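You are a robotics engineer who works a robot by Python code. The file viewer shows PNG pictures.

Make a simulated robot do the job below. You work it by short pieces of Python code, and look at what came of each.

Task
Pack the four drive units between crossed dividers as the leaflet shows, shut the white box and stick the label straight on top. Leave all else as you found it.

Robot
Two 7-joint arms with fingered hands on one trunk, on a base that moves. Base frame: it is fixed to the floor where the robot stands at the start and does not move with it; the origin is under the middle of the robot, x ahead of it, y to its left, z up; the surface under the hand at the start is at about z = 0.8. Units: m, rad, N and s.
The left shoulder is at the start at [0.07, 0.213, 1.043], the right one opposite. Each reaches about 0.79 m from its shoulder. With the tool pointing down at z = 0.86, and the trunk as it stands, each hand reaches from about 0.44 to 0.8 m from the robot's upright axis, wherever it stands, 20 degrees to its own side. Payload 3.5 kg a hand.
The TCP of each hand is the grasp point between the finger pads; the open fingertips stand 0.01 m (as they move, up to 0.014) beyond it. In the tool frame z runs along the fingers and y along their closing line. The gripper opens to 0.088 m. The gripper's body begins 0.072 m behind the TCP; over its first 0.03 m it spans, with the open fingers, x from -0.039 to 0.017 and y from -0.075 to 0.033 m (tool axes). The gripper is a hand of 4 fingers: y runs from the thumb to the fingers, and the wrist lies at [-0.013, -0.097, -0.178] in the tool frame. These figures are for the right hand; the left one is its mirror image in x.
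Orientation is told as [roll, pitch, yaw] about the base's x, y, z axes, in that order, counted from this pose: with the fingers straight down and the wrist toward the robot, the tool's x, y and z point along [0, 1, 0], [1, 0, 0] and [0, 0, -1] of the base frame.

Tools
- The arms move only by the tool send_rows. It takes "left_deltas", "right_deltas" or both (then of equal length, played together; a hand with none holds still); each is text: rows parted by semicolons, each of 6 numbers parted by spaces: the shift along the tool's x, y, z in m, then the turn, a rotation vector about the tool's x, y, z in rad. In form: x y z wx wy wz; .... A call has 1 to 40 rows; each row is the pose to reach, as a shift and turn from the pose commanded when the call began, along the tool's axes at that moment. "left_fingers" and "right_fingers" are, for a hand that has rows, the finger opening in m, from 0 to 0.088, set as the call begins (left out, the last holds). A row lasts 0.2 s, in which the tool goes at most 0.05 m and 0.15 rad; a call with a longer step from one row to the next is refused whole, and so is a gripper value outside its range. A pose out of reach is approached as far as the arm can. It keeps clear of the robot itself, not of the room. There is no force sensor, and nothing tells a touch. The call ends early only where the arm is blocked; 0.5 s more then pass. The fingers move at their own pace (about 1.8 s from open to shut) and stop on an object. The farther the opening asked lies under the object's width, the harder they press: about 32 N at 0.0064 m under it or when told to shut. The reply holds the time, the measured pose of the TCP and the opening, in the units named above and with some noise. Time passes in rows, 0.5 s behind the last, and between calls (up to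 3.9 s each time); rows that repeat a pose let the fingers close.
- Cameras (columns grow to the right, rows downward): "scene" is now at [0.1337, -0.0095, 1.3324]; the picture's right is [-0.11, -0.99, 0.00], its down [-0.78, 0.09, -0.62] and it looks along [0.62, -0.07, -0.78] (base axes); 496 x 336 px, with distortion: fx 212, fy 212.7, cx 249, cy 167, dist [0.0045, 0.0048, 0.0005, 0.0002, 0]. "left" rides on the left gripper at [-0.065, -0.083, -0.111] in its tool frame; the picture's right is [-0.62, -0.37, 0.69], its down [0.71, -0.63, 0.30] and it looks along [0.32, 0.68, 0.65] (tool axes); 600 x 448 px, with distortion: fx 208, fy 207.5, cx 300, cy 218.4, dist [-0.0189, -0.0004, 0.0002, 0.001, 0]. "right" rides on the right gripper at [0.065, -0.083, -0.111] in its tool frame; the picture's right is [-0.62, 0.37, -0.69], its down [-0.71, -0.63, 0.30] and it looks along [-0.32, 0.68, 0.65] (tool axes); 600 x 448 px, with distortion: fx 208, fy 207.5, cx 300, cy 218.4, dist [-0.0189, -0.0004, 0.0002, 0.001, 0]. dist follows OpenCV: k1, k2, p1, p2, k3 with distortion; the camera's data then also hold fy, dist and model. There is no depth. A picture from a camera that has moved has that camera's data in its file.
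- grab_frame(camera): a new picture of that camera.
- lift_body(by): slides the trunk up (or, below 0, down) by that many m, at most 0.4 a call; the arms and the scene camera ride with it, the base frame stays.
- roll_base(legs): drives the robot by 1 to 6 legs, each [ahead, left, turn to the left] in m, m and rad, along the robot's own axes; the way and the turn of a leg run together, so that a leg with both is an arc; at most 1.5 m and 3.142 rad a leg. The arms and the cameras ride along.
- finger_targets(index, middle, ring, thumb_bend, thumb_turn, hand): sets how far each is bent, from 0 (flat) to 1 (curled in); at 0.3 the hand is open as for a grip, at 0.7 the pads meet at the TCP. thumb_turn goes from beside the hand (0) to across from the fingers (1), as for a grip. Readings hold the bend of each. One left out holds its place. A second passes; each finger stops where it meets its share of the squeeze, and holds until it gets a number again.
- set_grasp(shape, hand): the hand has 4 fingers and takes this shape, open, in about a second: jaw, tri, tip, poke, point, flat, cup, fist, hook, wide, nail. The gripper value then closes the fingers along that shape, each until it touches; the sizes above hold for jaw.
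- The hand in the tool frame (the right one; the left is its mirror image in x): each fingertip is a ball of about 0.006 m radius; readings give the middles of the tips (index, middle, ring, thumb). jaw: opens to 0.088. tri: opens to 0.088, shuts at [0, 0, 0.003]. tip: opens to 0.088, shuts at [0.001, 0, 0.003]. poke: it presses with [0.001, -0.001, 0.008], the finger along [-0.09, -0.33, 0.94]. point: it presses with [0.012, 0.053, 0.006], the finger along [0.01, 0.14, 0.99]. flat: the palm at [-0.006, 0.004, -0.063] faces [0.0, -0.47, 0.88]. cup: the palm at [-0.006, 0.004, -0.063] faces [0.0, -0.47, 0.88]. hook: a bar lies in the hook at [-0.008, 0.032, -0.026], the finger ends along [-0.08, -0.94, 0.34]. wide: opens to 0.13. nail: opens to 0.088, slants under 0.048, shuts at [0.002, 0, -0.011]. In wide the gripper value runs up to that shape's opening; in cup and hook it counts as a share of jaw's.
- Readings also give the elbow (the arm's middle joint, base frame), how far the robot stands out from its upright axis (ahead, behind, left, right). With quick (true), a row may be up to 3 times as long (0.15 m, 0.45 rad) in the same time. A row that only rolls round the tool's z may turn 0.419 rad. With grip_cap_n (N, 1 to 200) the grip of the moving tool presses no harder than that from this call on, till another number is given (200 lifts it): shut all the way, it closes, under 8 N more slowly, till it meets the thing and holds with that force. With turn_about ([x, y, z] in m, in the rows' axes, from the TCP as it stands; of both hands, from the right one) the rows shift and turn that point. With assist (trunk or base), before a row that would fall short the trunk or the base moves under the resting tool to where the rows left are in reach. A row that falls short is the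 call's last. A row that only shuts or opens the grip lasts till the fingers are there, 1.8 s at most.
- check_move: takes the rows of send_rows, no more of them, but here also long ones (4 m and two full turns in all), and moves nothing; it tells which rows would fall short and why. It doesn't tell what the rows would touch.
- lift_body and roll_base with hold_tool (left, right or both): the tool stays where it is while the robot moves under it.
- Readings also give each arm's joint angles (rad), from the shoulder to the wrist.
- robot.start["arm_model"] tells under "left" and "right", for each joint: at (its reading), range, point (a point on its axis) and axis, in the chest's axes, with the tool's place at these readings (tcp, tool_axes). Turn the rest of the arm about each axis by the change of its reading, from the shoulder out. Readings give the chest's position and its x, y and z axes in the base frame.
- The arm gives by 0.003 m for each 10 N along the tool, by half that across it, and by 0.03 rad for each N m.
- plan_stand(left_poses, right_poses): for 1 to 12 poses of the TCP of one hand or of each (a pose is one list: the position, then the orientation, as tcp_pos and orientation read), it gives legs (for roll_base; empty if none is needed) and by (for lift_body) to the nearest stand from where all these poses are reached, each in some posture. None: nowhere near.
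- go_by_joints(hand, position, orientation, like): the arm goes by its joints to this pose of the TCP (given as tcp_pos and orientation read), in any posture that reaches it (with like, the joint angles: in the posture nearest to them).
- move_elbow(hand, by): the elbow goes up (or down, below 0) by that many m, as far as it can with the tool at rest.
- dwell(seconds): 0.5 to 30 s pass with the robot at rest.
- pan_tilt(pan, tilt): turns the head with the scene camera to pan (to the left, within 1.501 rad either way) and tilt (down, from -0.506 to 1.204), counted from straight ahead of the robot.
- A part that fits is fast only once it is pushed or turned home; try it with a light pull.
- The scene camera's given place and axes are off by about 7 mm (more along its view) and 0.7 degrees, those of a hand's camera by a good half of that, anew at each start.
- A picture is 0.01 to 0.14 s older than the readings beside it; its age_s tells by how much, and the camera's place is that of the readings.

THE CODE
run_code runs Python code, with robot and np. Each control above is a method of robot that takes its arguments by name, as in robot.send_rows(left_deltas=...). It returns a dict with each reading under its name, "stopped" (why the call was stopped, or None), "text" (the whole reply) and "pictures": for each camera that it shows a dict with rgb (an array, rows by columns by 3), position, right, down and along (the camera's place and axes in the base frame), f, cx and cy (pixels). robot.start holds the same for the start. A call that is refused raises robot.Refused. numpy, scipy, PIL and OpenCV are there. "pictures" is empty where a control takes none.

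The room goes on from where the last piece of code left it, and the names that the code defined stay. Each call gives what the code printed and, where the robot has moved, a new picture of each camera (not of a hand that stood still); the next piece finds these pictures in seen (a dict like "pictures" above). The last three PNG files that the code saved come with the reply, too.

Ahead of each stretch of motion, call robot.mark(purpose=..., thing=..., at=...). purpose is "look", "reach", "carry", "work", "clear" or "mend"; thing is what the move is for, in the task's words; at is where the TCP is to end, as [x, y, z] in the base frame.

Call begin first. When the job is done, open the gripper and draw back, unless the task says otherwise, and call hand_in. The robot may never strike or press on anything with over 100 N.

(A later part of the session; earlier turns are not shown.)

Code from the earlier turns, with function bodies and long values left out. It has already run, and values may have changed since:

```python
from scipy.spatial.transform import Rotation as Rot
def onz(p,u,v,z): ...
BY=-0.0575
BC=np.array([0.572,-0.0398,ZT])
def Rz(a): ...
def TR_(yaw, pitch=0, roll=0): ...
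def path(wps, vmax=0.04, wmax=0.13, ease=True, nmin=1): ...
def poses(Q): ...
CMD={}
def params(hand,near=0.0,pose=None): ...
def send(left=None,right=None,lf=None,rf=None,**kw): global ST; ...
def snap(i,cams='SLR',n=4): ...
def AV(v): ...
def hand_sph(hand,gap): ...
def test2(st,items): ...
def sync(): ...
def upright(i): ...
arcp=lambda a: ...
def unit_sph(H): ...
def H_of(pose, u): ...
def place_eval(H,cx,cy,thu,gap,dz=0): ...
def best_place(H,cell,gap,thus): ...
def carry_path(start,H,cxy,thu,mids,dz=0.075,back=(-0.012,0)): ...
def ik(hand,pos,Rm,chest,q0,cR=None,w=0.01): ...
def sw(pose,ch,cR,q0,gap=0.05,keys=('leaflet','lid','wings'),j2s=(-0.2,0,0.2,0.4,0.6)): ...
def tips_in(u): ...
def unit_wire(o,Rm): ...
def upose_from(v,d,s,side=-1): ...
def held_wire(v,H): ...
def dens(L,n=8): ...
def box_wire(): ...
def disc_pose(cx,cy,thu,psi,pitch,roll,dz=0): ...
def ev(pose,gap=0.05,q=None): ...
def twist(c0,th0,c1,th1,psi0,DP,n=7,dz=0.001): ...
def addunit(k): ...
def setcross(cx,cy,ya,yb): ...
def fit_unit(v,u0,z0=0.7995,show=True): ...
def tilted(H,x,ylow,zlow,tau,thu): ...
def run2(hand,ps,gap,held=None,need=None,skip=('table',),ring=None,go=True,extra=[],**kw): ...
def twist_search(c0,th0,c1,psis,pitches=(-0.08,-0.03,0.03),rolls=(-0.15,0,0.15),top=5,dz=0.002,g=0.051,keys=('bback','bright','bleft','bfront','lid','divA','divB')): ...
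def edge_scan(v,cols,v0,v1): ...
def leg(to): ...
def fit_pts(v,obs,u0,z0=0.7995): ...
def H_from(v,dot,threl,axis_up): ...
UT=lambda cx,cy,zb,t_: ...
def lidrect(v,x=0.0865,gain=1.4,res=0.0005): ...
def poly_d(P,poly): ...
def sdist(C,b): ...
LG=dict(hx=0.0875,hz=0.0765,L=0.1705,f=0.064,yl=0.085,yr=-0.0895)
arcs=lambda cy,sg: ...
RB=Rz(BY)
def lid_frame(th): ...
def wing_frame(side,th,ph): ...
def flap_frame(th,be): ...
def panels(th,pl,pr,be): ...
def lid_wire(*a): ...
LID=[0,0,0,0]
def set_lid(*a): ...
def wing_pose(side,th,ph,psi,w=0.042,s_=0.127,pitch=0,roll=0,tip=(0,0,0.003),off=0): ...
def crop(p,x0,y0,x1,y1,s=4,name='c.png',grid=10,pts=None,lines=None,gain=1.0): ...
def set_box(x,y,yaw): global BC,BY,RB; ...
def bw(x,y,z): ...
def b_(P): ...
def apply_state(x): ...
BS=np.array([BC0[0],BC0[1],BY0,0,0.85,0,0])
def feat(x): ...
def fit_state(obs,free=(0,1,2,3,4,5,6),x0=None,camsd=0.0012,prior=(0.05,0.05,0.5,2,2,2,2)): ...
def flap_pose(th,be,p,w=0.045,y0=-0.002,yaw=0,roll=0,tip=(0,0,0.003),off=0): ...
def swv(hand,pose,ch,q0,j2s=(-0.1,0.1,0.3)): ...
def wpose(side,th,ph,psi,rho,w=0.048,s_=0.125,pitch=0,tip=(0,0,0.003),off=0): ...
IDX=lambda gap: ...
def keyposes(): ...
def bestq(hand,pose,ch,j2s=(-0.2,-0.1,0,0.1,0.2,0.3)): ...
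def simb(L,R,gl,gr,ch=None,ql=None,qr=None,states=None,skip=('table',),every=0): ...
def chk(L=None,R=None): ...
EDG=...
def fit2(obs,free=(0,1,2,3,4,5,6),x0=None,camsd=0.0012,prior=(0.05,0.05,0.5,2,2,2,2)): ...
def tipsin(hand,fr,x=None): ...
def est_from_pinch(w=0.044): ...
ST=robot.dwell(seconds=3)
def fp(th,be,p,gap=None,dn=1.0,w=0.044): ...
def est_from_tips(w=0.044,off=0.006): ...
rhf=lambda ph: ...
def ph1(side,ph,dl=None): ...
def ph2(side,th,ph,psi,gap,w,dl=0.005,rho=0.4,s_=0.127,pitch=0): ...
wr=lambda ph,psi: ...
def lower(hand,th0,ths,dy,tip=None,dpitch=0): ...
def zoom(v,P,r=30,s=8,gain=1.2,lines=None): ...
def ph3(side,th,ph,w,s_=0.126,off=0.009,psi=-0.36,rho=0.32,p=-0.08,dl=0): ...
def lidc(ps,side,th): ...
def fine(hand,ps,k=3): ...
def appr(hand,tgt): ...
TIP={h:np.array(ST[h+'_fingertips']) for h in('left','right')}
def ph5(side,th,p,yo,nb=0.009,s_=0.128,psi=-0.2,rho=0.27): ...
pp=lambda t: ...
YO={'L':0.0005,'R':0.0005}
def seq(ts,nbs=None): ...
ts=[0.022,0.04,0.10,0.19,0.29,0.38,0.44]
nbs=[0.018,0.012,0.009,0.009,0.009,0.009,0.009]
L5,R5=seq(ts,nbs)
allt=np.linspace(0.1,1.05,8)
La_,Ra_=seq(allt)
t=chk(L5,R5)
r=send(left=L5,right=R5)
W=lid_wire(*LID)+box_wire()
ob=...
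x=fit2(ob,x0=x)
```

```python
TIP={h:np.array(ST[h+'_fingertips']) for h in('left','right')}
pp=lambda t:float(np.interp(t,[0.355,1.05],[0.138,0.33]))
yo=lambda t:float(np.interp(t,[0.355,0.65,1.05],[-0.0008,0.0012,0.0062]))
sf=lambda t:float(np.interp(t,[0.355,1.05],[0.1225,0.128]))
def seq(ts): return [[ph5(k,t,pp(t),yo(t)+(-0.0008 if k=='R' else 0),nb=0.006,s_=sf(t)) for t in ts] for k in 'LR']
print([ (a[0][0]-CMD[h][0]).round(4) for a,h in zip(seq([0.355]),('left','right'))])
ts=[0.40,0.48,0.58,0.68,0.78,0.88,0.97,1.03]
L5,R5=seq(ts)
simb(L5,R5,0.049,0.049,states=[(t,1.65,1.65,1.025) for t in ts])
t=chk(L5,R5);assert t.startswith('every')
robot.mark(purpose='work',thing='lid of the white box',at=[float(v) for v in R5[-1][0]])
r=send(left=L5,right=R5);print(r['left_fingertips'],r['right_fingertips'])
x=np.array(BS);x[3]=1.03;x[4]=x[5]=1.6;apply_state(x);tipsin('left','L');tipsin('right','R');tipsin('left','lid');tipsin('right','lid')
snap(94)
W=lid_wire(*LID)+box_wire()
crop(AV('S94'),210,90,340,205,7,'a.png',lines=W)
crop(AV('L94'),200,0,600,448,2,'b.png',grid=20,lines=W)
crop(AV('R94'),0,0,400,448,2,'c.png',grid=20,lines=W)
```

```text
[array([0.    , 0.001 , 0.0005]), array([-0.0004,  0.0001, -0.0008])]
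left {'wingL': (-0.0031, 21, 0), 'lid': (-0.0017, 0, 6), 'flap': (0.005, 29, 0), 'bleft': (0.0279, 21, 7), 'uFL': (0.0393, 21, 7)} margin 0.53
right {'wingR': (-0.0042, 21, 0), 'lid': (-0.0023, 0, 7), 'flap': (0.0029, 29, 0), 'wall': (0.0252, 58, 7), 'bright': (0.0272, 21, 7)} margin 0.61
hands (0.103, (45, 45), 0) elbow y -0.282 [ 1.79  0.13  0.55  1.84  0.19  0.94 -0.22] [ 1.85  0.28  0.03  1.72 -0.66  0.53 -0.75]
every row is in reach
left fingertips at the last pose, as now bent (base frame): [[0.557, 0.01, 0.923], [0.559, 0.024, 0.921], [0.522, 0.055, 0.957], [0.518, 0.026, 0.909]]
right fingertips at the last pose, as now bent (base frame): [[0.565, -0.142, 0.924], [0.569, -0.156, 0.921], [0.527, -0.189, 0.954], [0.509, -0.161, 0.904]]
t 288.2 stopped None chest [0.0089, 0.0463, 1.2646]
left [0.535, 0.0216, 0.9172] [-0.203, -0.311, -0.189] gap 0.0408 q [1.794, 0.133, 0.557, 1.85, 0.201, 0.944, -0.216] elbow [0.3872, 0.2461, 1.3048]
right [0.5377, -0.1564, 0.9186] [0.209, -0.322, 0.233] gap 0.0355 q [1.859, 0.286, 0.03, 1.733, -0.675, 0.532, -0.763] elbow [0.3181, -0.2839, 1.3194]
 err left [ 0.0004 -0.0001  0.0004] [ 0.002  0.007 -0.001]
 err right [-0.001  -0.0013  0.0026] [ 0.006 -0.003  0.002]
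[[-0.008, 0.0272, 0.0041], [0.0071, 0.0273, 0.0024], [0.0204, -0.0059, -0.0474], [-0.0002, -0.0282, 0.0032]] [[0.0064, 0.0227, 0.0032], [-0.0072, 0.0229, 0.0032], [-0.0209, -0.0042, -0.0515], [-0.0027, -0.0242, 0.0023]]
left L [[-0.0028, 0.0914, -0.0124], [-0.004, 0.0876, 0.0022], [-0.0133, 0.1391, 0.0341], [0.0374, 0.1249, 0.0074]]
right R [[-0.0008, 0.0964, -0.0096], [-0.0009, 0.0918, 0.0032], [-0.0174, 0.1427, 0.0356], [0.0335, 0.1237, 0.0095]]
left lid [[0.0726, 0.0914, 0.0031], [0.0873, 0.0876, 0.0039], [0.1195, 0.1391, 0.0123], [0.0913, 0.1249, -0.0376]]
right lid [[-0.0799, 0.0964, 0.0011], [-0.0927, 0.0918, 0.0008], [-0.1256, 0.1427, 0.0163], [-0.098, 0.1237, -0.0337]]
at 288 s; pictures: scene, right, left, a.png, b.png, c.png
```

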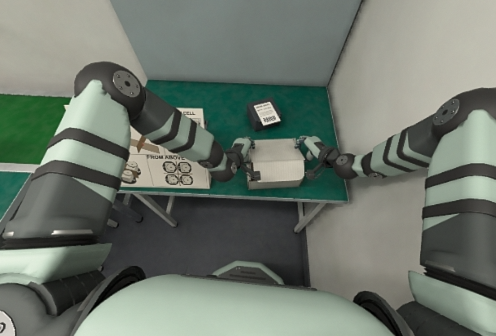

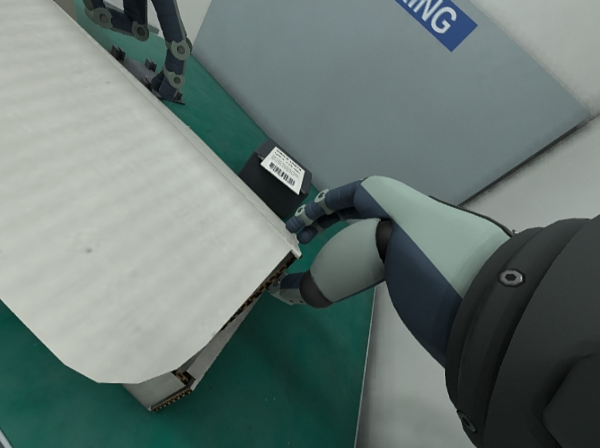

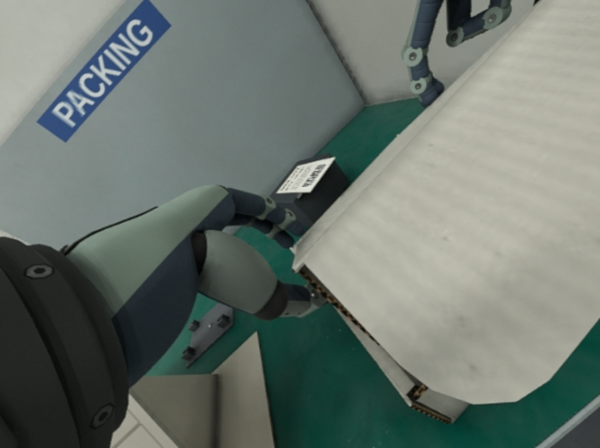

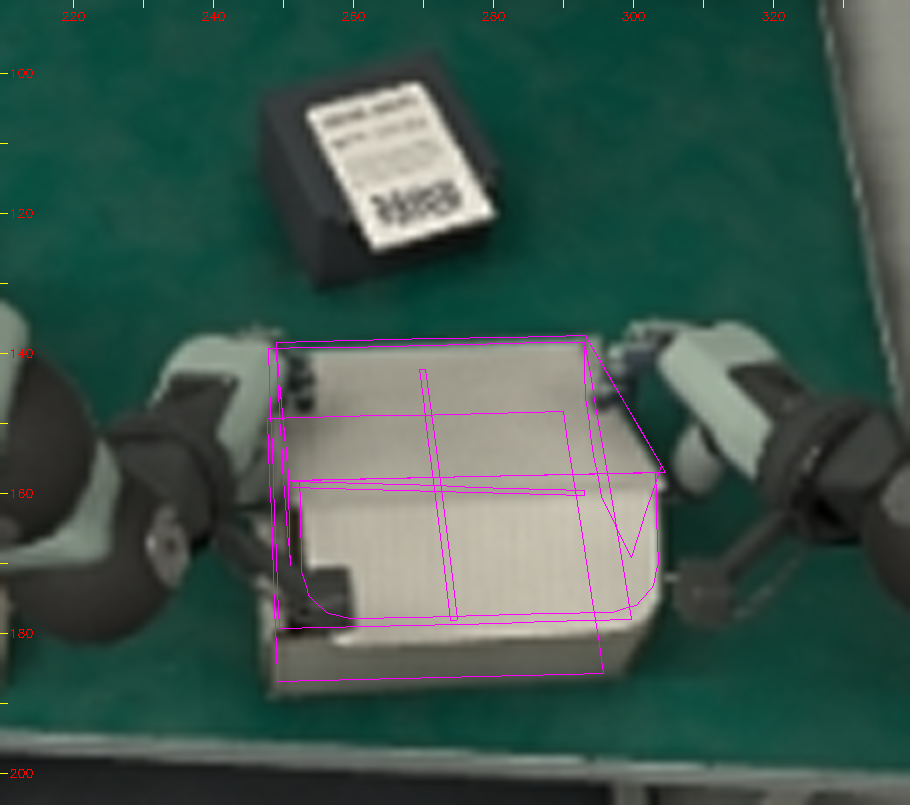

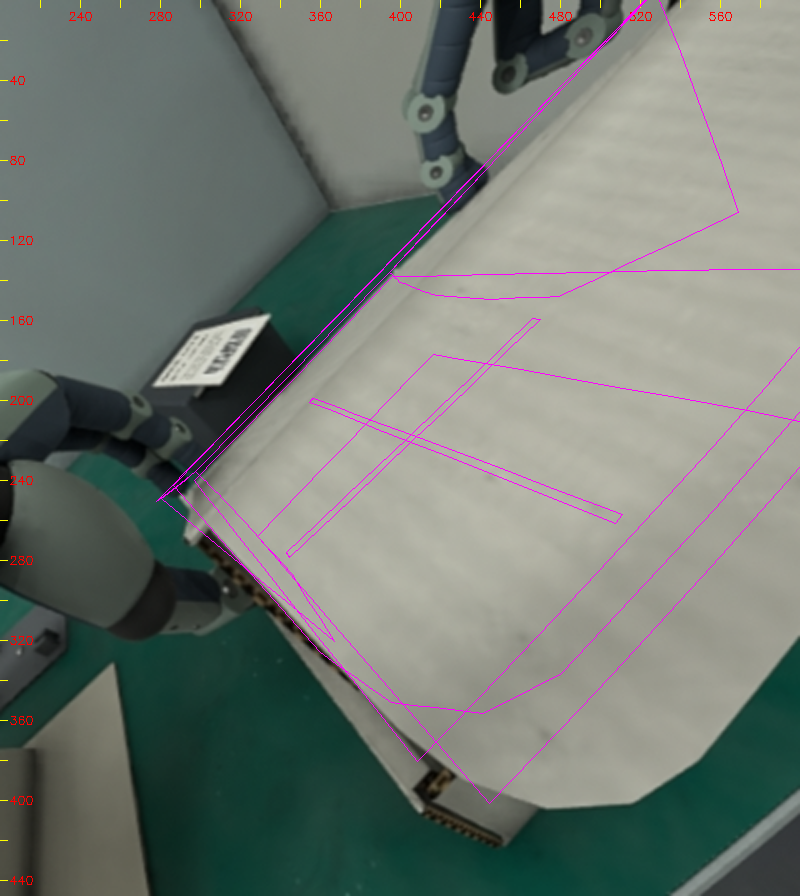

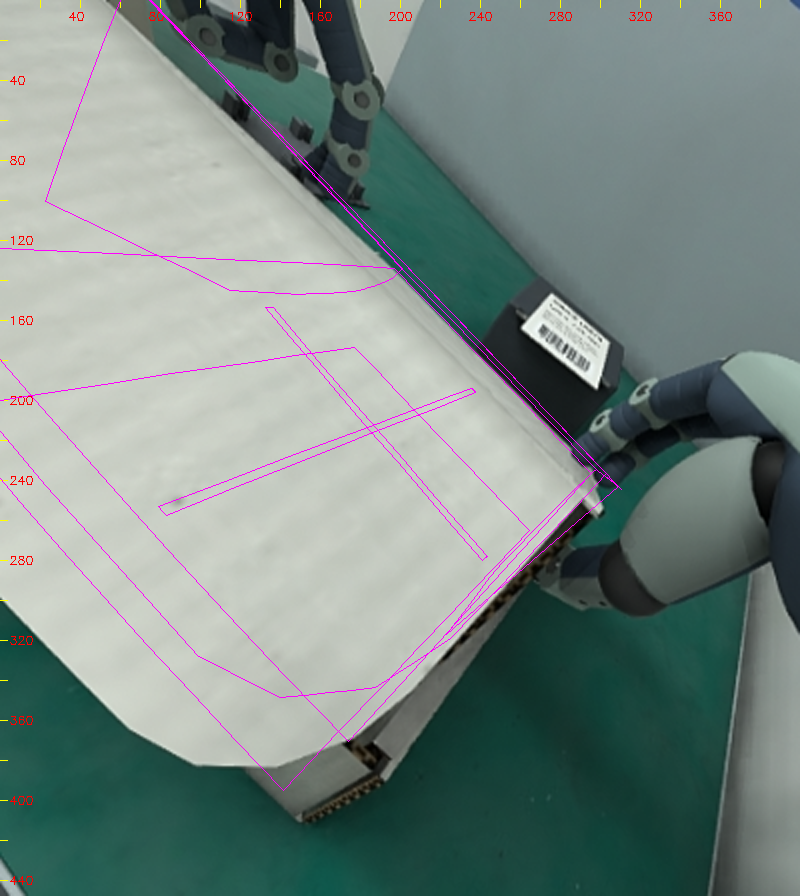

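```python
_feat=feat
def feat(x):
    F=_feat(x);keep=(BC[0],BC[1],BY);set_box(*x[:3])
    F['bFL']=bw(-0.0895,0.0975,0.0025);F['bFR']=bw(-0.0895,-0.102,0.0025);set_box(*keep);return F
EDG['hinge']=('hinL','hinR');EDG['fbot']=('bFL','bFR');EDG['frim']=('cFL','cFR');EDG['rimL']=('cFL','cRL');EDG['rimR']=('cFR','cRR')
crop(AV('L94'),280,230,500,440,4,'a.png',gain=1.2)
crop(AV('R94'),100,220,320,430,4,'b.png',gain=1.2)
crop(AV('S94'),235,128,315,198,11,'c.png',gain=1.2)
```

```text
at 288 s; pictures: a.png, b.png, c.png
```

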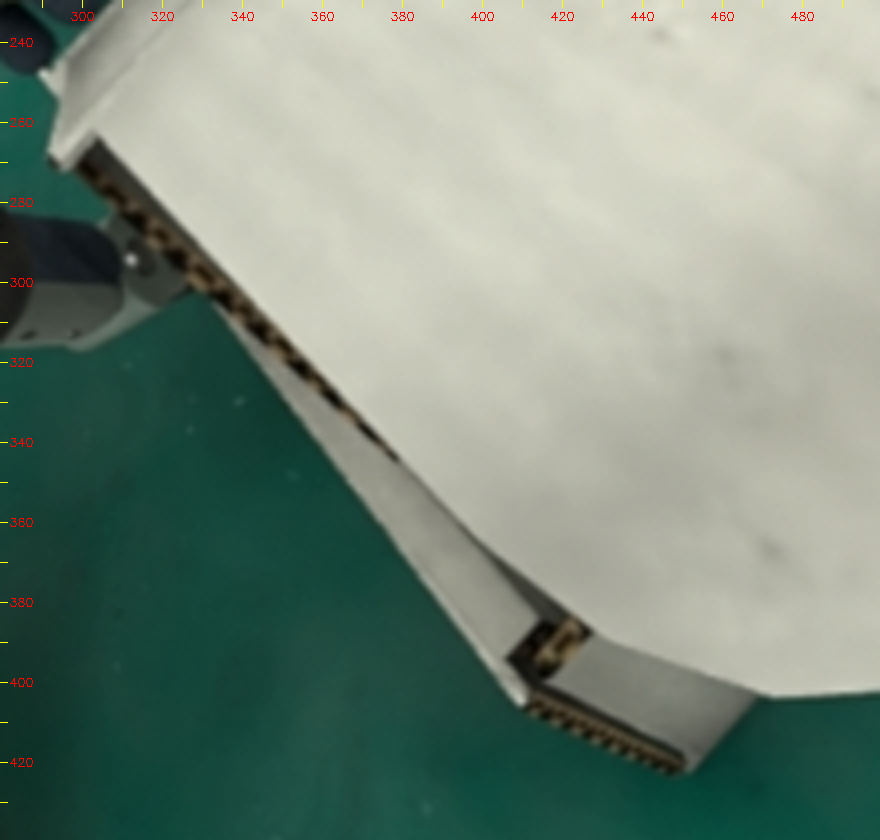

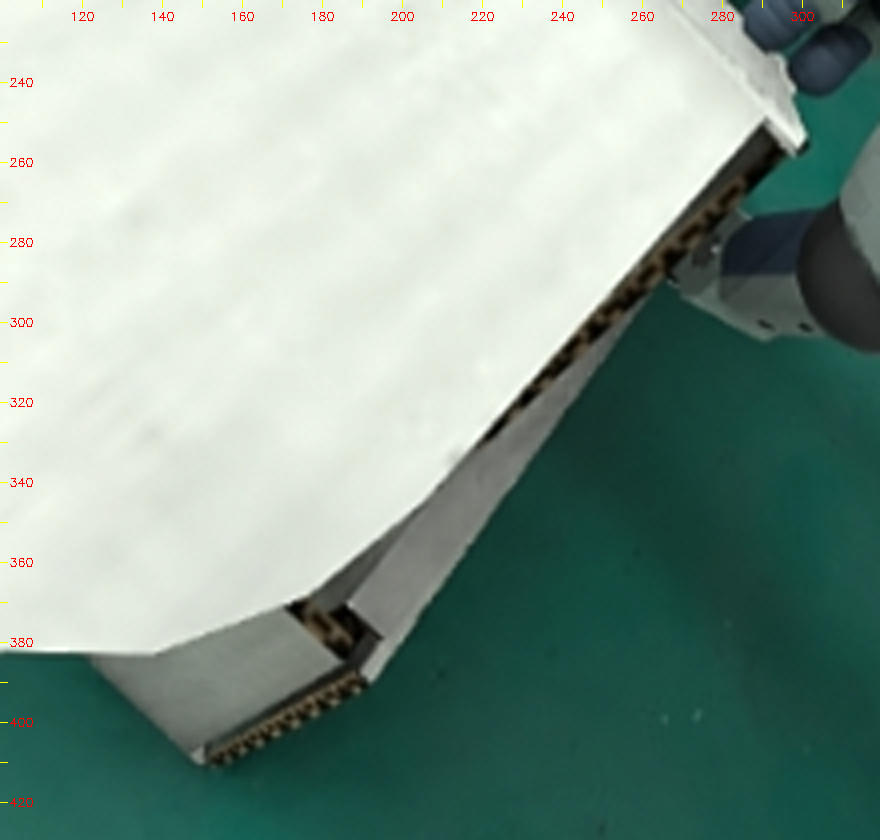

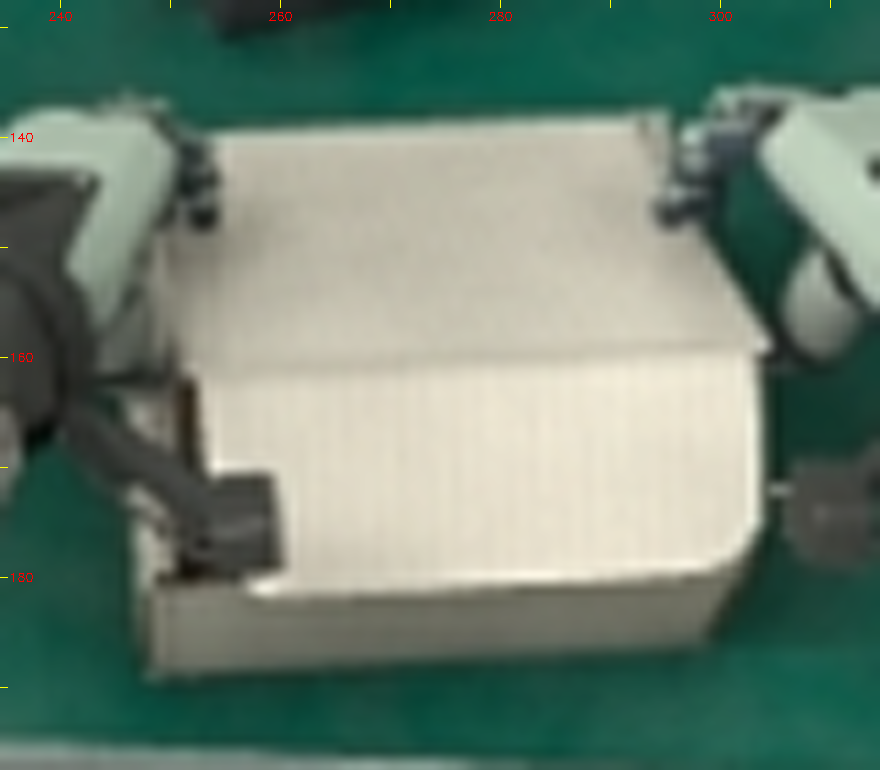

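```python
ob={'S94':{'bFL':(247.8,189.3),'bFR':(298.6,186.0),'corR':(304.8,159.2),'ftop':[(262,181.8),(292,180.0)],'hinge':[(258,139.4),(290,138.3)]},
 'L94':{'cFL':(410,405),'bFL':(450,423),'corL':(293.5,269.5),'ftop':[(548,380),(595,322)],'rimL':[(360,339)]},
 'R94':{'cFR':(192.5,390),'bFR':(151.5,411),'corR':(300,256),'ftop':[(64,364),(5,305)],'rimR':[(240,323)]}}
x=np.array(BS);x[0]-=0.005;x[3]=1.05;x[4]=x[5]=1.575
x=fit2(ob,x0=x,free=(0,1,2,3,6));apply_state(x);tipsin('left','L');tipsin('right','R');tipsin('left','lid');tipsin('right','lid')
W=lid_wire(*LID)+box_wire()[:1]
crop(AV('L94'),200,100,600,448,2,'b.png',grid=20,lines=W)
crop(AV('R94'),0,100,400,448,2,'c.png',grid=20,lines=W)
print(ST['left_bend'],ST['right_bend'])
```

```text
state [ 0.5465 -0.063   0.0583  1.0713  1.575   1.575   0.8231] sd [0.0008 0.0009 0.0052 0.0036 0.0392]
  S94 [-0.0005 -0.0005 -0.0004] {'bFL': [-0.2, 0.3], 'bFR': [0.8, 0.5], 'corR': [-0.3, 0.0], 'ftop': [0.5, 0.4], 'hinge': [-0.1, 0.4]}
  L94 [0.0003 0.0002 0.0004] {'cFL': [-0.8, -0.4], 'bFL': [0.6, 0.9], 'corL': [0.8, -0.2], 'ftop': [-0.1, 0.1], 'rimL': [0.7]}
  R94 [0.0001 0.0002 0.0005] {'cFR': [0.4, -0.1], 'bFR': [-0.0, 2.4], 'corR': [-1.1, -0.4], 'ftop': [0.1, 0.2], 'rimR': [-0.5]}
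left L [[-0.0099, 0.0856, -0.0148], [-0.0109, 0.0812, -0.0003], [-0.0221, 0.1313, 0.0332], [0.0289, 0.1201, 0.0058]]
right R [[-0.0055, 0.0954, -0.0075], [-0.0049, 0.0912, 0.0054], [-0.022, 0.1424, 0.037], [0.0284, 0.1247, 0.0093]]
left lid [[0.0702, 0.0856, 0.01], [0.0848, 0.0812, 0.0109], [0.1183, 0.1313, 0.0219], [0.0907, 0.1201, -0.029]]
right lid [[-0.082, 0.0954, 0.0055], [-0.095, 0.0912, 0.0049], [-0.1266, 0.1424, 0.0219], [-0.0987, 0.1247, -0.0284]]
[0.51, 0.51, 0.95, 0.51, 1.0] [0.55, 0.55, 0.99, 0.53, 1.0]
at 288 s; pictures: b.png, c.png
```

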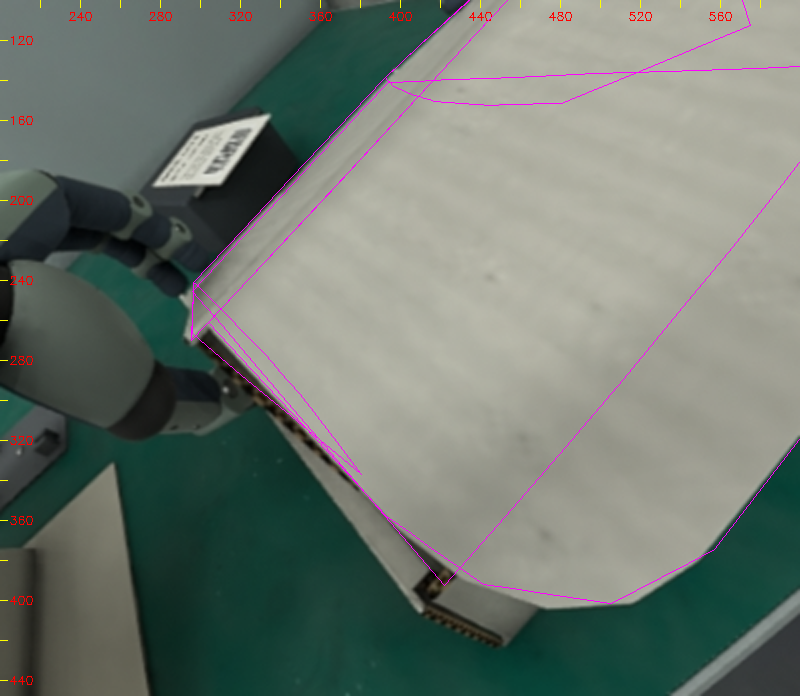

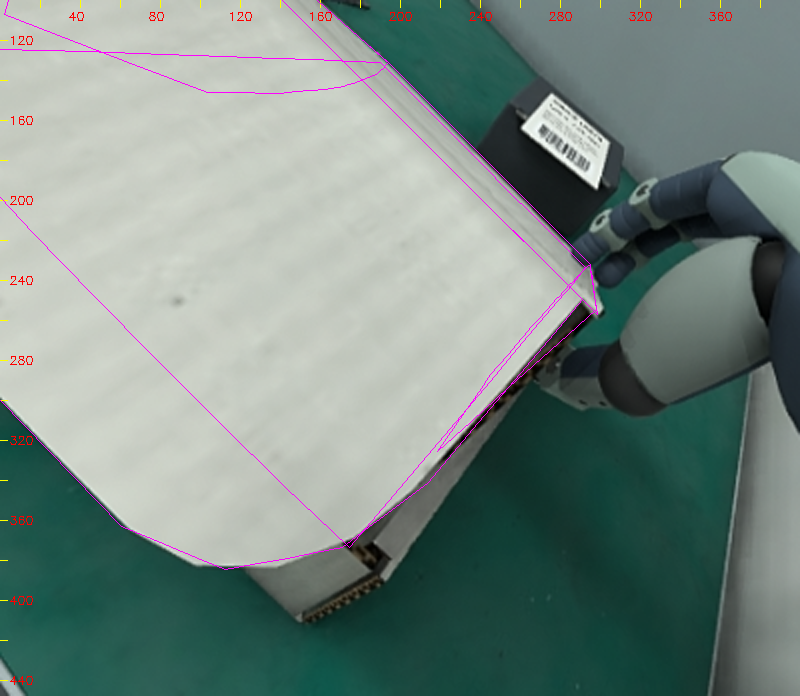

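```python
x=np.array(BS);x[6]=1.02;apply_state(x)
YT=-0.032
def tuck(th,be,w,gap=0.058,nb=0.008,off=0.0085,roll=0.08,y0=None):
    y0=YT if y0 is None else y0;g=gap/2+0.0062
    o,y,u,out=flap_frame(th,be);T=o+y*y0+u*w+out*off
    o,s,y,n=lid_frame(th);d=T-o;a=d@s;h=nb+d@n;sf=a-np.sqrt((2*g)**2-h**2);Fp=o+y*y0+s*sf-n*nb
    v=(Fp-T)/(2*g);p=np.arcsin(v[2]);Rm=RB@TR_(0,-p,roll)
    return (T+Fp)/2-Rm@[0,0,0.0028],Rm,p,sf
TS=[(1.07,1.02,0.046),(1.07,1.2,0.045),(1.07,1.4,0.043),(1.07,1.6,0.041),(1.07,1.78,0.040),(1.07,1.88,0.039),(1.14,1.88,0.039),(1.2,1.88,0.039),(1.26,1.88,0.039)]
for a in TS: p_,Rm,p,sf=tuck(*a);print(a,p_.round(4),round(p,3),round(sf,4))
T0=tuck(1.07,1.02,0.046,off=0.013)[:2]
p0=params('right',near=[0.2,-0.3,0.2]);pg=params('right',pose=T0);a=lambda f:p0[3:]*(1-f)+pg[3:]*f
wp=[p0,np.r_[p0[:3]+[0.0,-0.010,0.022],a(0.08)],np.r_[p0[:3]+[-0.018,-0.004,0.058],a(0.4)],np.r_[pg[:3]+[0,-0.012,0.026],a(0.85)],pg]
Rp=poses(path(wp,vmax=0.02,wmax=0.1));print(p0,pg,len(Rp))
ql,qr=simb([CMD['left']],fine('right',Rp),0.041,[0.036,0.04,0.044,0.048,0.052,0.058]);chk(None,Rp)
# left hand to the back wall
Lb=(bw(0.1075,0.040,0.074-0.016),TR_(BY-0.15,0,-0.25))
l0=params('left',near=[-0.2,-0.3,-0.2]);lg=params('left',pose=Lb);al=lambda f:l0[3:]*(1-f)+lg[3:]*f
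wl=[l0,np.r_[l0[:3]+[0.004,0.012,0.015],al(0.1)],np.r_[l0[:3]+[0.055,0.012,0.018],al(0.5)],np.r_[lg[:3]+[0.008,0.004,0.035],al(0.95)],lg]
Lp=poses(path(wl,vmax=0.022,wmax=0.1));print(l0,lg,len(Lp))
ql,qr=simb(fine('left',Lp),[T0],list(np.linspace(0.041,0,14)),0.058,ql=ql,qr=qr)
Rt_=[tuck(*a)[:2] for a in TS]
ql,qr=simb([Lb],Rt_,0.0,0.058,ql=ql,qr=qr,states=[(a[0],1.575,1.575,a[1]) for a in TS],every=2)
```

```text
(1.07, 1.02, 0.046) [ 0.4766 -0.0994  0.948 ] 0.152 0.1459
(1.07, 1.2, 0.045) [ 0.4802 -0.0992  0.9436] 0.228 0.1422
(1.07, 1.4, 0.043) [ 0.4862 -0.0988  0.939 ] 0.268 0.1356
(1.07, 1.6, 0.041) [ 0.4933 -0.0984  0.9349] 0.274 0.1275
(1.07, 1.78, 0.04) [ 0.4999 -0.098   0.9315] 0.267 0.1199
(1.07, 1.88, 0.039) [ 0.5041 -0.0978  0.9299] 0.244 0.115
(1.14, 1.88, 0.039) [ 0.5005 -0.098   0.9206] 0.314 0.115
(1.2, 1.88, 0.039) [ 0.4979 -0.0981  0.9123] 0.374 0.115
(1.26, 1.88, 0.039) [ 0.4958 -0.0983  0.904 ] 0.434 0.115
[ 0.5387 -0.1551  0.916   0.2333 -0.3178  0.2033] [ 0.4747 -0.0995  0.9505  0.0583 -0.1103  0.08  ] 10
left {'wingL': (-0.002, 21, 29), 'lid': (0.0021, 7, 29), 'flap': (0.0173, 26, 0), 'bleft': (0.0291, 21, 0), 'uFL': (0.0397, 21, 0)} margin 0.53
right {'wingR': (-0.001, 21, 0), 'lid': (-0.0009, 0, 0), 'flap': (0.0058, 21, 29), 'wall': (0.0224, 58, 5), 'bright': (0.0314, 21, 0)} margin 0.37
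hands (0.05, (45, 45), 29) elbow y -0.285 [ 1.79  0.13  0.55  1.84  0.19  0.94 -0.22] [ 2.15 -0.02  0.26  2.1   0.1   0.69 -0.03]
every row is in reach
right fingertips at the last pose, as now bent (base frame): [[0.497, -0.091, 0.951], [0.498, -0.105, 0.949], [0.466, -0.125, 0.998], [0.451, -0.103, 0.946]]
[ 0.5346  0.0217  0.9168 -0.1881 -0.3178 -0.2033] [ 0.6515 -0.0168  0.855  -0.0917  0.     -0.25  ] 12
left {'lid': (-0.0031, 24, 35), 'bback': (-0.003, 23, 35), 'wingL': (-0.0004, 21, 0), 'uRL': (0.0155, 23, 35), 'flap': (0.0189, 26, 0)} margin 0.34
right {'lid': (-0.0002, 7, 0), 'flap': (0.0058, 21, 0), 'wingR': (0.0416, 7, 0), 'bfront': (0.0698, 21, 0), 'uFR': (0.0793, 7, 0)} margin 0.38
hands (0.045, (46, 3), 35) elbow y -0.192 [ 1.47 -0.07  0.66  0.84  0.33  0.08 -0.23] [ 2.14 -0.    0.27  2.1   0.12  0.69 -0.04]
0 [ 1.47 -0.06  0.66  0.84  0.33  0.08 -0.23] [ 2.12 -0.    0.27  2.1   0.11  0.76 -0.05]
2 [ 1.47 -0.06  0.67  0.84  0.33  0.08 -0.24] [ 2.04 -0.01  0.24  2.08  0.05  0.94 -0.1 ]
4 [ 1.47 -0.06  0.68  0.84  0.34  0.08 -0.25] [ 2.01 -0.02  0.24  2.01  0.04  0.9  -0.11]
6 [ 1.47 -0.06  0.69  0.84  0.34  0.08 -0.25] [ 1.95 -0.03  0.21  1.99 -0.01  0.99 -0.14]
8 [ 1.47 -0.06  0.69  0.83  0.34  0.09 -0.26] [ 1.84 -0.1   0.12  1.97 -0.15  1.2  -0.18]
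left {'lid': (-0.0031, 24, 0), 'bback': (-0.003, 23, 0), 'uRL': (0.0155, 23, 0), 'wingL': (0.0253, 25, 5), 'bleft': (0.0328, 25, 0)} margin 0.34
right {'lid': (-0.0004, 7, 0), 'flap': (0.0007, 21, 8), 'bfront': (0.0101, 21, 8), 'uFR': (0.0224, 21, 8), 'divA': (0.039, 21, 8)} margin 0.30
hands (0.033, (45, 3), 5) elbow y -0.192 [ 1.47 -0.06  0.69  0.83  0.34  0.09 -0.26] [ 1.84 -0.1   0.12  1.97 -0.15  1.2  -0.18]
at 288 s; pictures: scene
```

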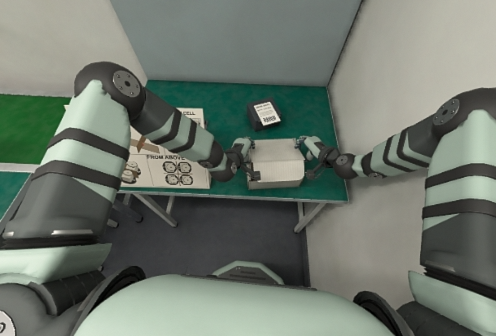

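```python
wp=[p0,np.r_[p0[:3]+[0.0,-0.006,0.022],a(0.12)],np.r_[p0[:3]+[-0.018,0.002,0.058],a(0.45)],np.r_[pg[:3]+[0,-0.012,0.026],a(0.87)],pg]
Rp=poses(path(wp,vmax=0.02,wmax=0.1))
ql,qr=simb([CMD['left']],fine('right',Rp),0.041,[0.036,0.04,0.044,0.048,0.052,0.058]);t=chk(None,Rp);assert t.startswith('every')
robot.mark(purpose='reach',thing='front flap of the white box lid',at=[float(v) for v in T0[0]])
r=send(right=Rp,rf=0.058);print(r['left_fingertips'],r['right_fingertips'],r['left_finger_gap'])
tipsin('right','flap');tipsin('right','lid');tipsin('left','lid')
snap(95)
W=lid_wire(*LID)+box_wire()[:1]
crop(AV('S95'),210,90,340,205,7,'a.png',lines=W)
crop(AV('L95'),200,100,600,448,2,'b.png',grid=20,lines=W)
crop(AV('R95'),0,100,400,448,2,'c.png',grid=20,lines=W)
```

```text
left {'wingL': (-0.002, 21, 29), 'lid': (0.0021, 7, 29), 'flap': (0.0173, 26, 0), 'bleft': (0.0291, 21, 0), 'uFL': (0.0397, 21, 0)} margin 0.53
right {'wingR': (-0.0015, 21, 0), 'lid': (-0.0008, 0, 0), 'flap': (0.0023, 21, 12), 'wall': (0.0247, 58, 2), 'bright': (0.0316, 21, 0)} margin 0.37
hands (0.05, (45, 45), 29) elbow y -0.283 [ 1.79  0.13  0.55  1.84  0.19  0.94 -0.22] [ 2.15 -0.02  0.26  2.1   0.11  0.69 -0.03]
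every row is in reach
right fingertips at the last pose, as now bent (base frame): [[0.497, -0.091, 0.951], [0.498, -0.105, 0.949], [0.466, -0.125, 0.998], [0.451, -0.103, 0.946]]
t 290.9 stopped None chest [0.0084, 0.0476, 1.2671]
right [0.4715, -0.1083, 0.9515] [0.065, -0.099, 0.076] gap 0.0613 q [2.152, 0.002, 0.239, 2.112, 0.08, 0.691, -0.084] elbow [0.3128, -0.1948, 1.4049]
 err right [-0.0032 -0.0088  0.001 ] [-0.016  0.01   0.016]
[[-0.007, 0.0312, 0.0042], [0.0065, 0.0307, 0.0033], [0.0204, -0.0059, -0.0474], [0.0045, -0.0316, 0.0029]] [[0.0072, 0.0347, 0.0032], [-0.0075, 0.0352, 0.003], [-0.0217, -0.0067, -0.0463], [-0.0086, -0.0412, 0.001]] 0.0498
right flap [[-0.0328, -0.0153, -0.0122], [-0.0475, -0.0157, -0.0132], [-0.0657, 0.0025, 0.0478], [-0.0501, 0.0532, 0.0198]]
right lid [[-0.0328, 0.1521, 0.0067], [-0.0475, 0.151, 0.0065], [-0.0657, 0.2126, 0.0229], [-0.0501, 0.2152, -0.035]]
left lid [[0.0752, 0.0804, 0.0146], [0.0882, 0.0764, 0.0146], [0.1238, 0.1288, 0.0238], [0.1016, 0.1184, -0.0295]]
at 291 s; pictures: scene, right, left, a.png, b.png, c.png
```

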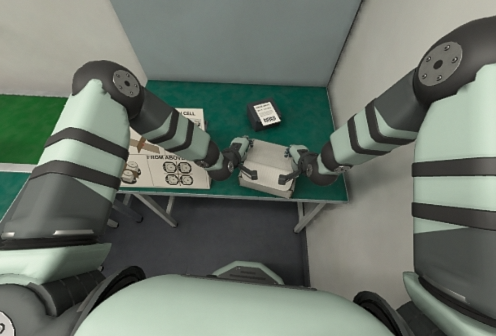

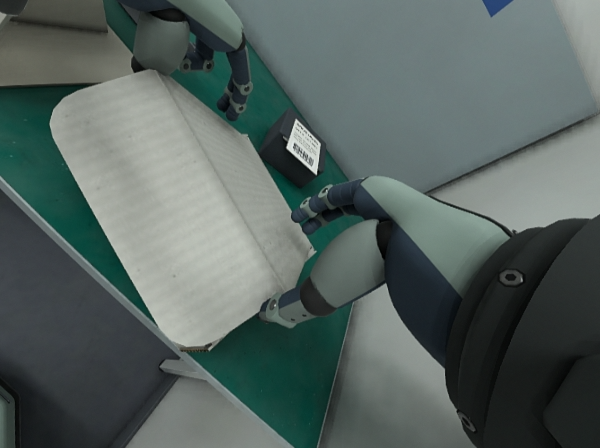

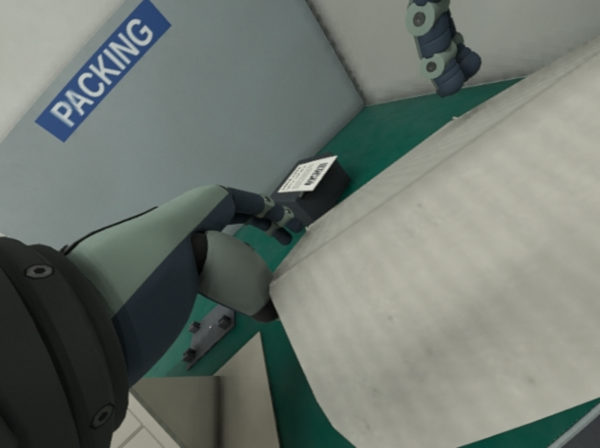

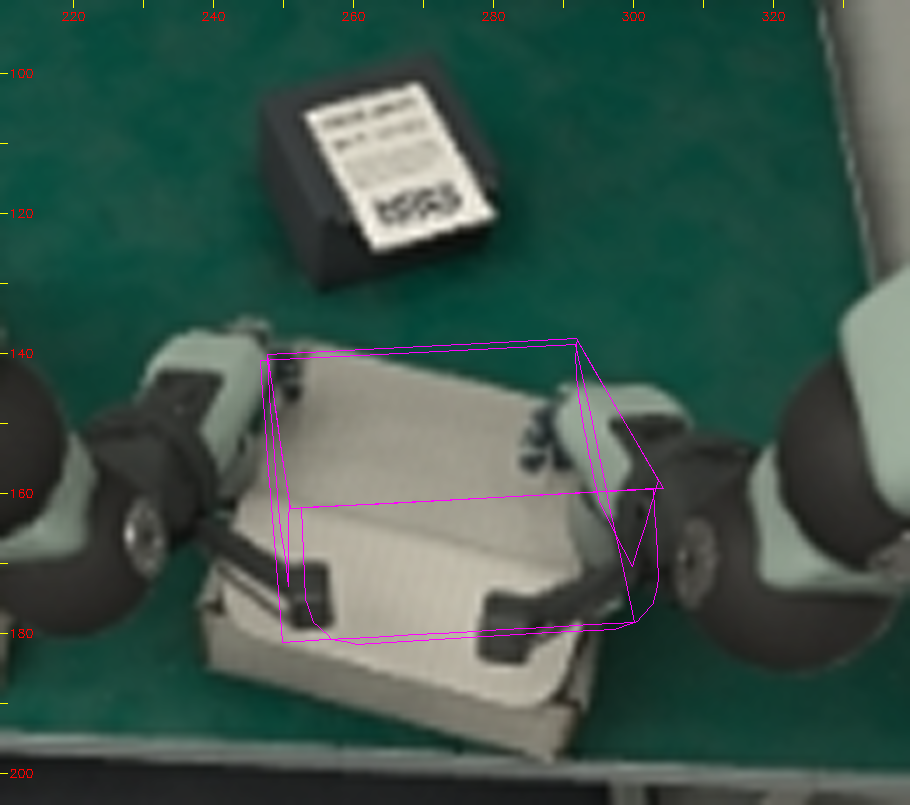

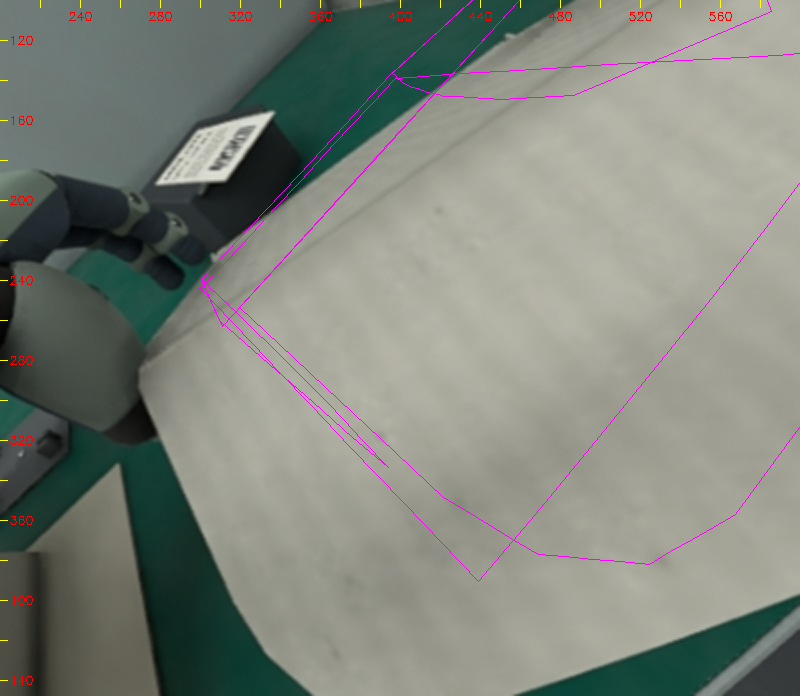

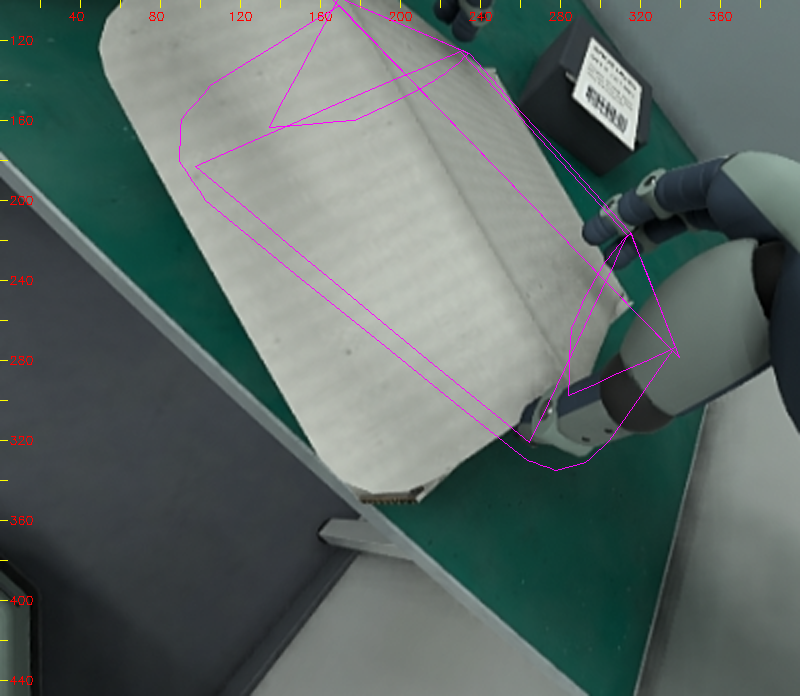

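```python
crop(AV('S95'),230,128,310,203,11,'a.png',gain=1.2)
crop(AV('R95'),30,50,350,380,3,'b.png',gain=1.1)
crop(AV('L95'),250,80,600,448,2,'c.png',gain=1.1)
print(ST['text'])
```

```text
clock: 290.9
left_tcp_pos: [0.5376, 0.0271, 0.9177]
left_orientation: [-0.203, -0.316, -0.2]
left_finger_gap: 0.0498
left_shape: tri
left_bend: [0.47, 0.48, 0.95, 0.46, 1.0]
left_fingertips: [[-0.007, 0.0312, 0.0042], [0.0065, 0.0307, 0.0033], [0.0204, -0.0059, -0.0474], [0.0045, -0.0316, 0.0029]]
left_joint angles: [1.805, 0.133, 0.508, 1.847, 0.124, 0.929, -0.253]
left_elbow: [0.3895, 0.2427, 1.3118]
right_tcp_pos: [0.4715, -0.1083, 0.9515]
right_orientation: [0.065, -0.099, 0.076]
right_finger_gap: 0.0613
right_shape: tri
right_bend: [0.44, 0.44, 0.95, 0.4, 1.0]
right_fingertips: [[0.0072, 0.0347, 0.0032], [-0.0075, 0.0352, 0.003], [-0.0217, -0.0067, -0.0463], [-0.0086, -0.0412, 0.001]]
right_joint angles: [2.152, 0.002, 0.239, 2.112, 0.08, 0.691, -0.084]
right_elbow: [0.3128, -0.1948, 1.4049]
right joints allow a turn about the tool's z of: [4.014, -3.316]
trunk travel left (down, up): [-0.83, 0.01]
robot x, y, heading: [0.0041, 0.0489, -0.111]
stands out: [0.582, 0.265, 0.299, 0.267]
chest position: [0.0084, 0.0476, 1.2671]
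chest axes: [[0.9943, -0.1069, -0.0033], [0.1069, 0.9943, 0.0004], [0.0032, -0.0008, 1.0]]
head pan, tilt: [0.099, 1.049]
at 291 s; pictures: a.png, b.png, c.png
```

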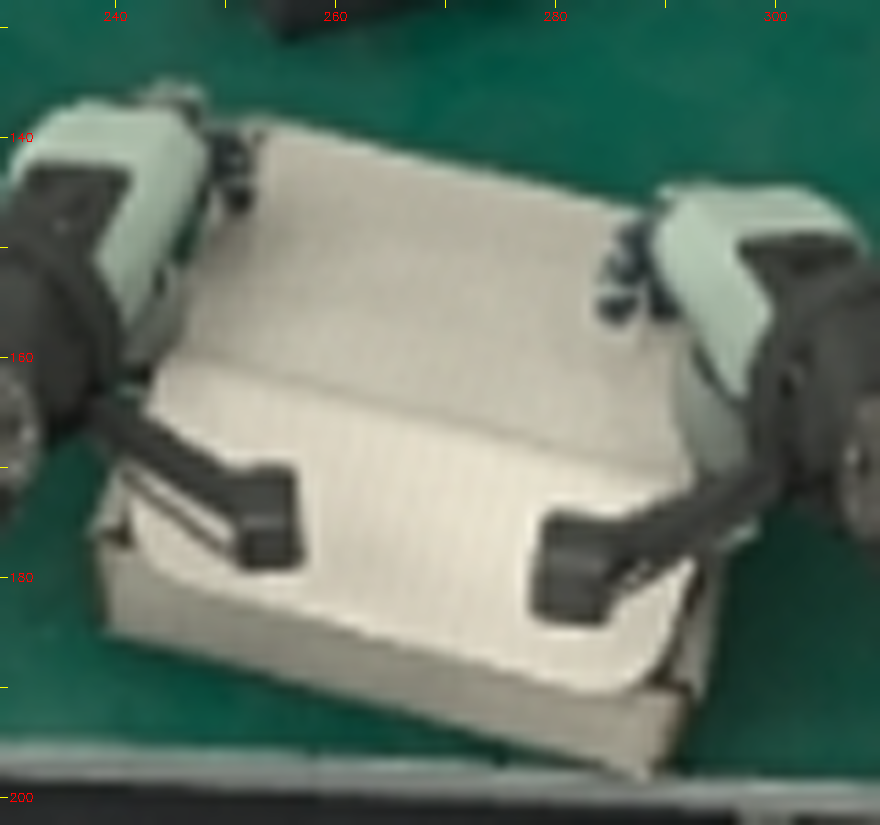

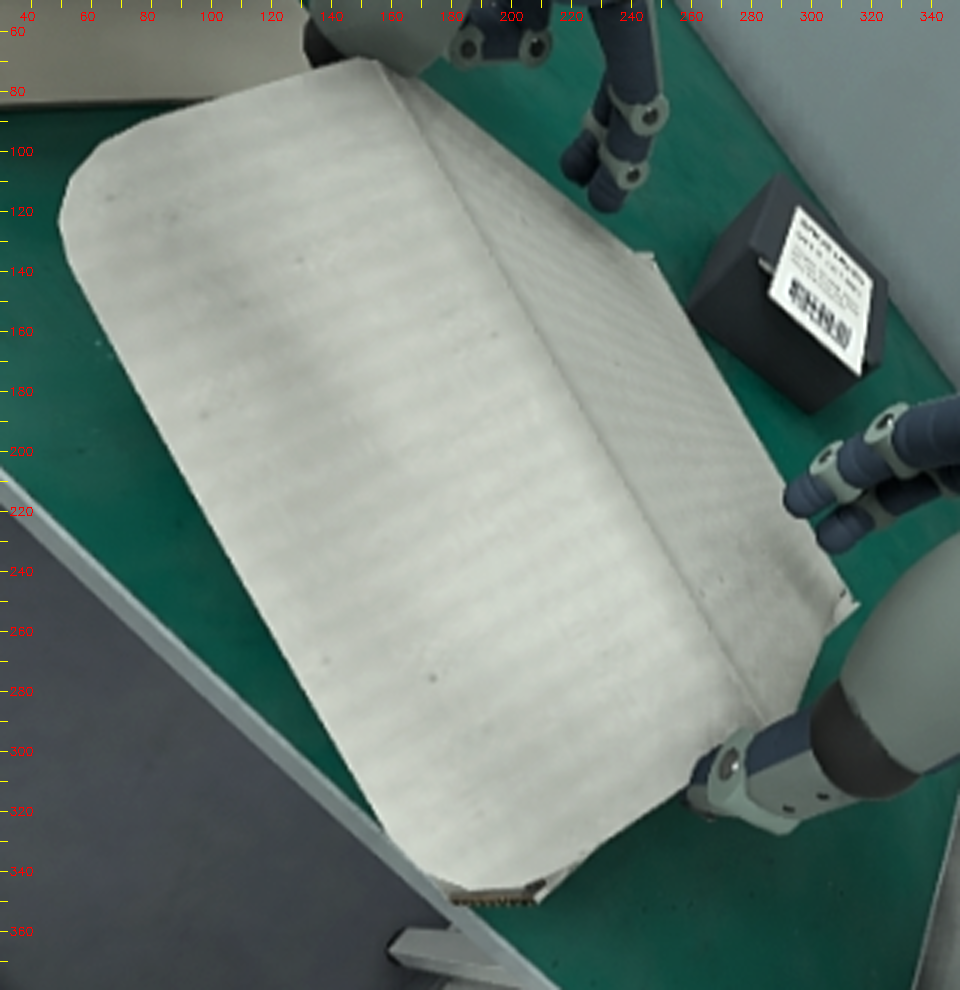

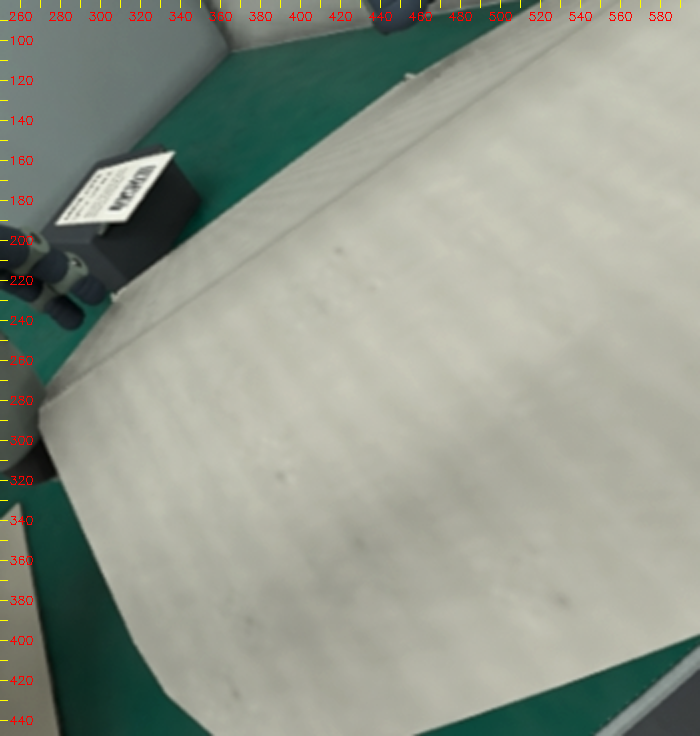

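```python
ob={'S95':{'bFL':(239.3,185.2),'bFR':(289.0,198.5),'cFL':(237.7,176.0),'cFR':(293.0,191.0),'ftop':[(255,182.8),(280,189.4)],'hinge':[(258,139.4),(284,146.0)],'fcre':[(255,162.3),(285,169.3)]},
 'L95':{'cRR':(454,117),'cRL':(306,227),'ftop':[(470,444),(590,401)],'fcre':[(330,243),(520,112)]},
 'R95':{'cFR':(209,351),'bFR':(180,351.5),'cRR':(316,251),'cRL':(247,134.5),'ftop':[(72,172),(140,294)],'fcre':[(180,113),(270,268)]}}
x=np.array(BS);x[0]=0.53;x[1]=-0.045;x[2]=-0.27
x=fit2(ob,x0=x,free=(0,1,2,3,6));apply_state(x);tipsin('left','L');tipsin('left','lid');tipsin('right','flap');tipsin('right','lid')
W=lid_wire(*LID)+box_wire()[:1]
crop(AV('S95'),210,90,340,205,7,'a.png',lines=W)
crop(AV('L95'),200,100,600,448,2,'b.png',grid=20,lines=W)
crop(AV('R95'),0,40,400,400,2,'c.png',grid=20,lines=W)
F=feat(BS);print({k:F[k].round(3) for k in('cFL','cFR','cRL','cRR')})
for u,v in((215,195.2),(250,196),(300,197.6),(335,198.8)): print(onz(AV('S95'),u,v,0.7995).round(3))
```

```text
state [ 0.5304 -0.0555 -0.2927  1.0908  1.575   1.575   0.9755] sd [0.0011 0.0009 0.0039 0.0034 0.0319]
  S95 [-0.0006  0.0002 -0.0009] {'bFL': [-1.0, -0.4], 'bFR': [0.4, 0.1], 'cFL': [-0.0, 0.3], 'cFR': [0.1, -0.0], 'ftop': [0.1, 0.1], 'hinge': [0.2, 0.6], 'fcre': [0.1, -0.5]}
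  L95 [-0.0003  0.0003  0.0003] {'cRR': [0.7, -0.2], 'cRL': [-0.4, 0.9], 'ftop': [0.3, 0.1], 'fcre': [-0.5, 0.5]}
  R95 [ 0.0012 -0.0006 -0.0004] {'cFR': [0.5, -0.4], 'bFR': [-0.4, 0.0], 'cRR': [0.2, 1.1], 'cRL': [-0.5, -0.4], 'ftop': [-0.6, -0.6], 'fcre': [0.1, 0.4]}
left L [[-0.0116, 0.0888, -0.0087], [-0.0094, 0.0889, 0.0046], [-0.0152, 0.1498, 0.0238], [0.0343, 0.1327, -0.0025]]
left lid [[0.0763, 0.0888, 0.0116], [0.0897, 0.0889, 0.0094], [0.1089, 0.1498, 0.0151], [0.0823, 0.1327, -0.0343]]
right flap [[-0.0481, -0.046, -0.0249], [-0.0616, -0.0508, -0.0283], [-0.0945, -0.0391, 0.028], [-0.0902, 0.014, 0.0004]]
right lid [[-0.0481, 0.1241, 0.0242], [-0.0616, 0.1186, 0.0262], [-0.0945, 0.1717, 0.048], [-0.0902, 0.1786, -0.0114]]
{'cFL': array([0.473, 0.064, 0.871]), 'cFR': array([ 0.415, -0.127,  0.871]), 'cRL': array([0.643, 0.012, 0.871]), 'cRR': array([ 0.585, -0.179,  0.871])}
[0.43  0.151 0.8  ]
[0.426 0.02  0.8  ]
[ 0.418 -0.167  0.8  ]
[ 0.413 -0.297  0.8  ]
at 291 s; pictures: a.png, b.png, c.png
```

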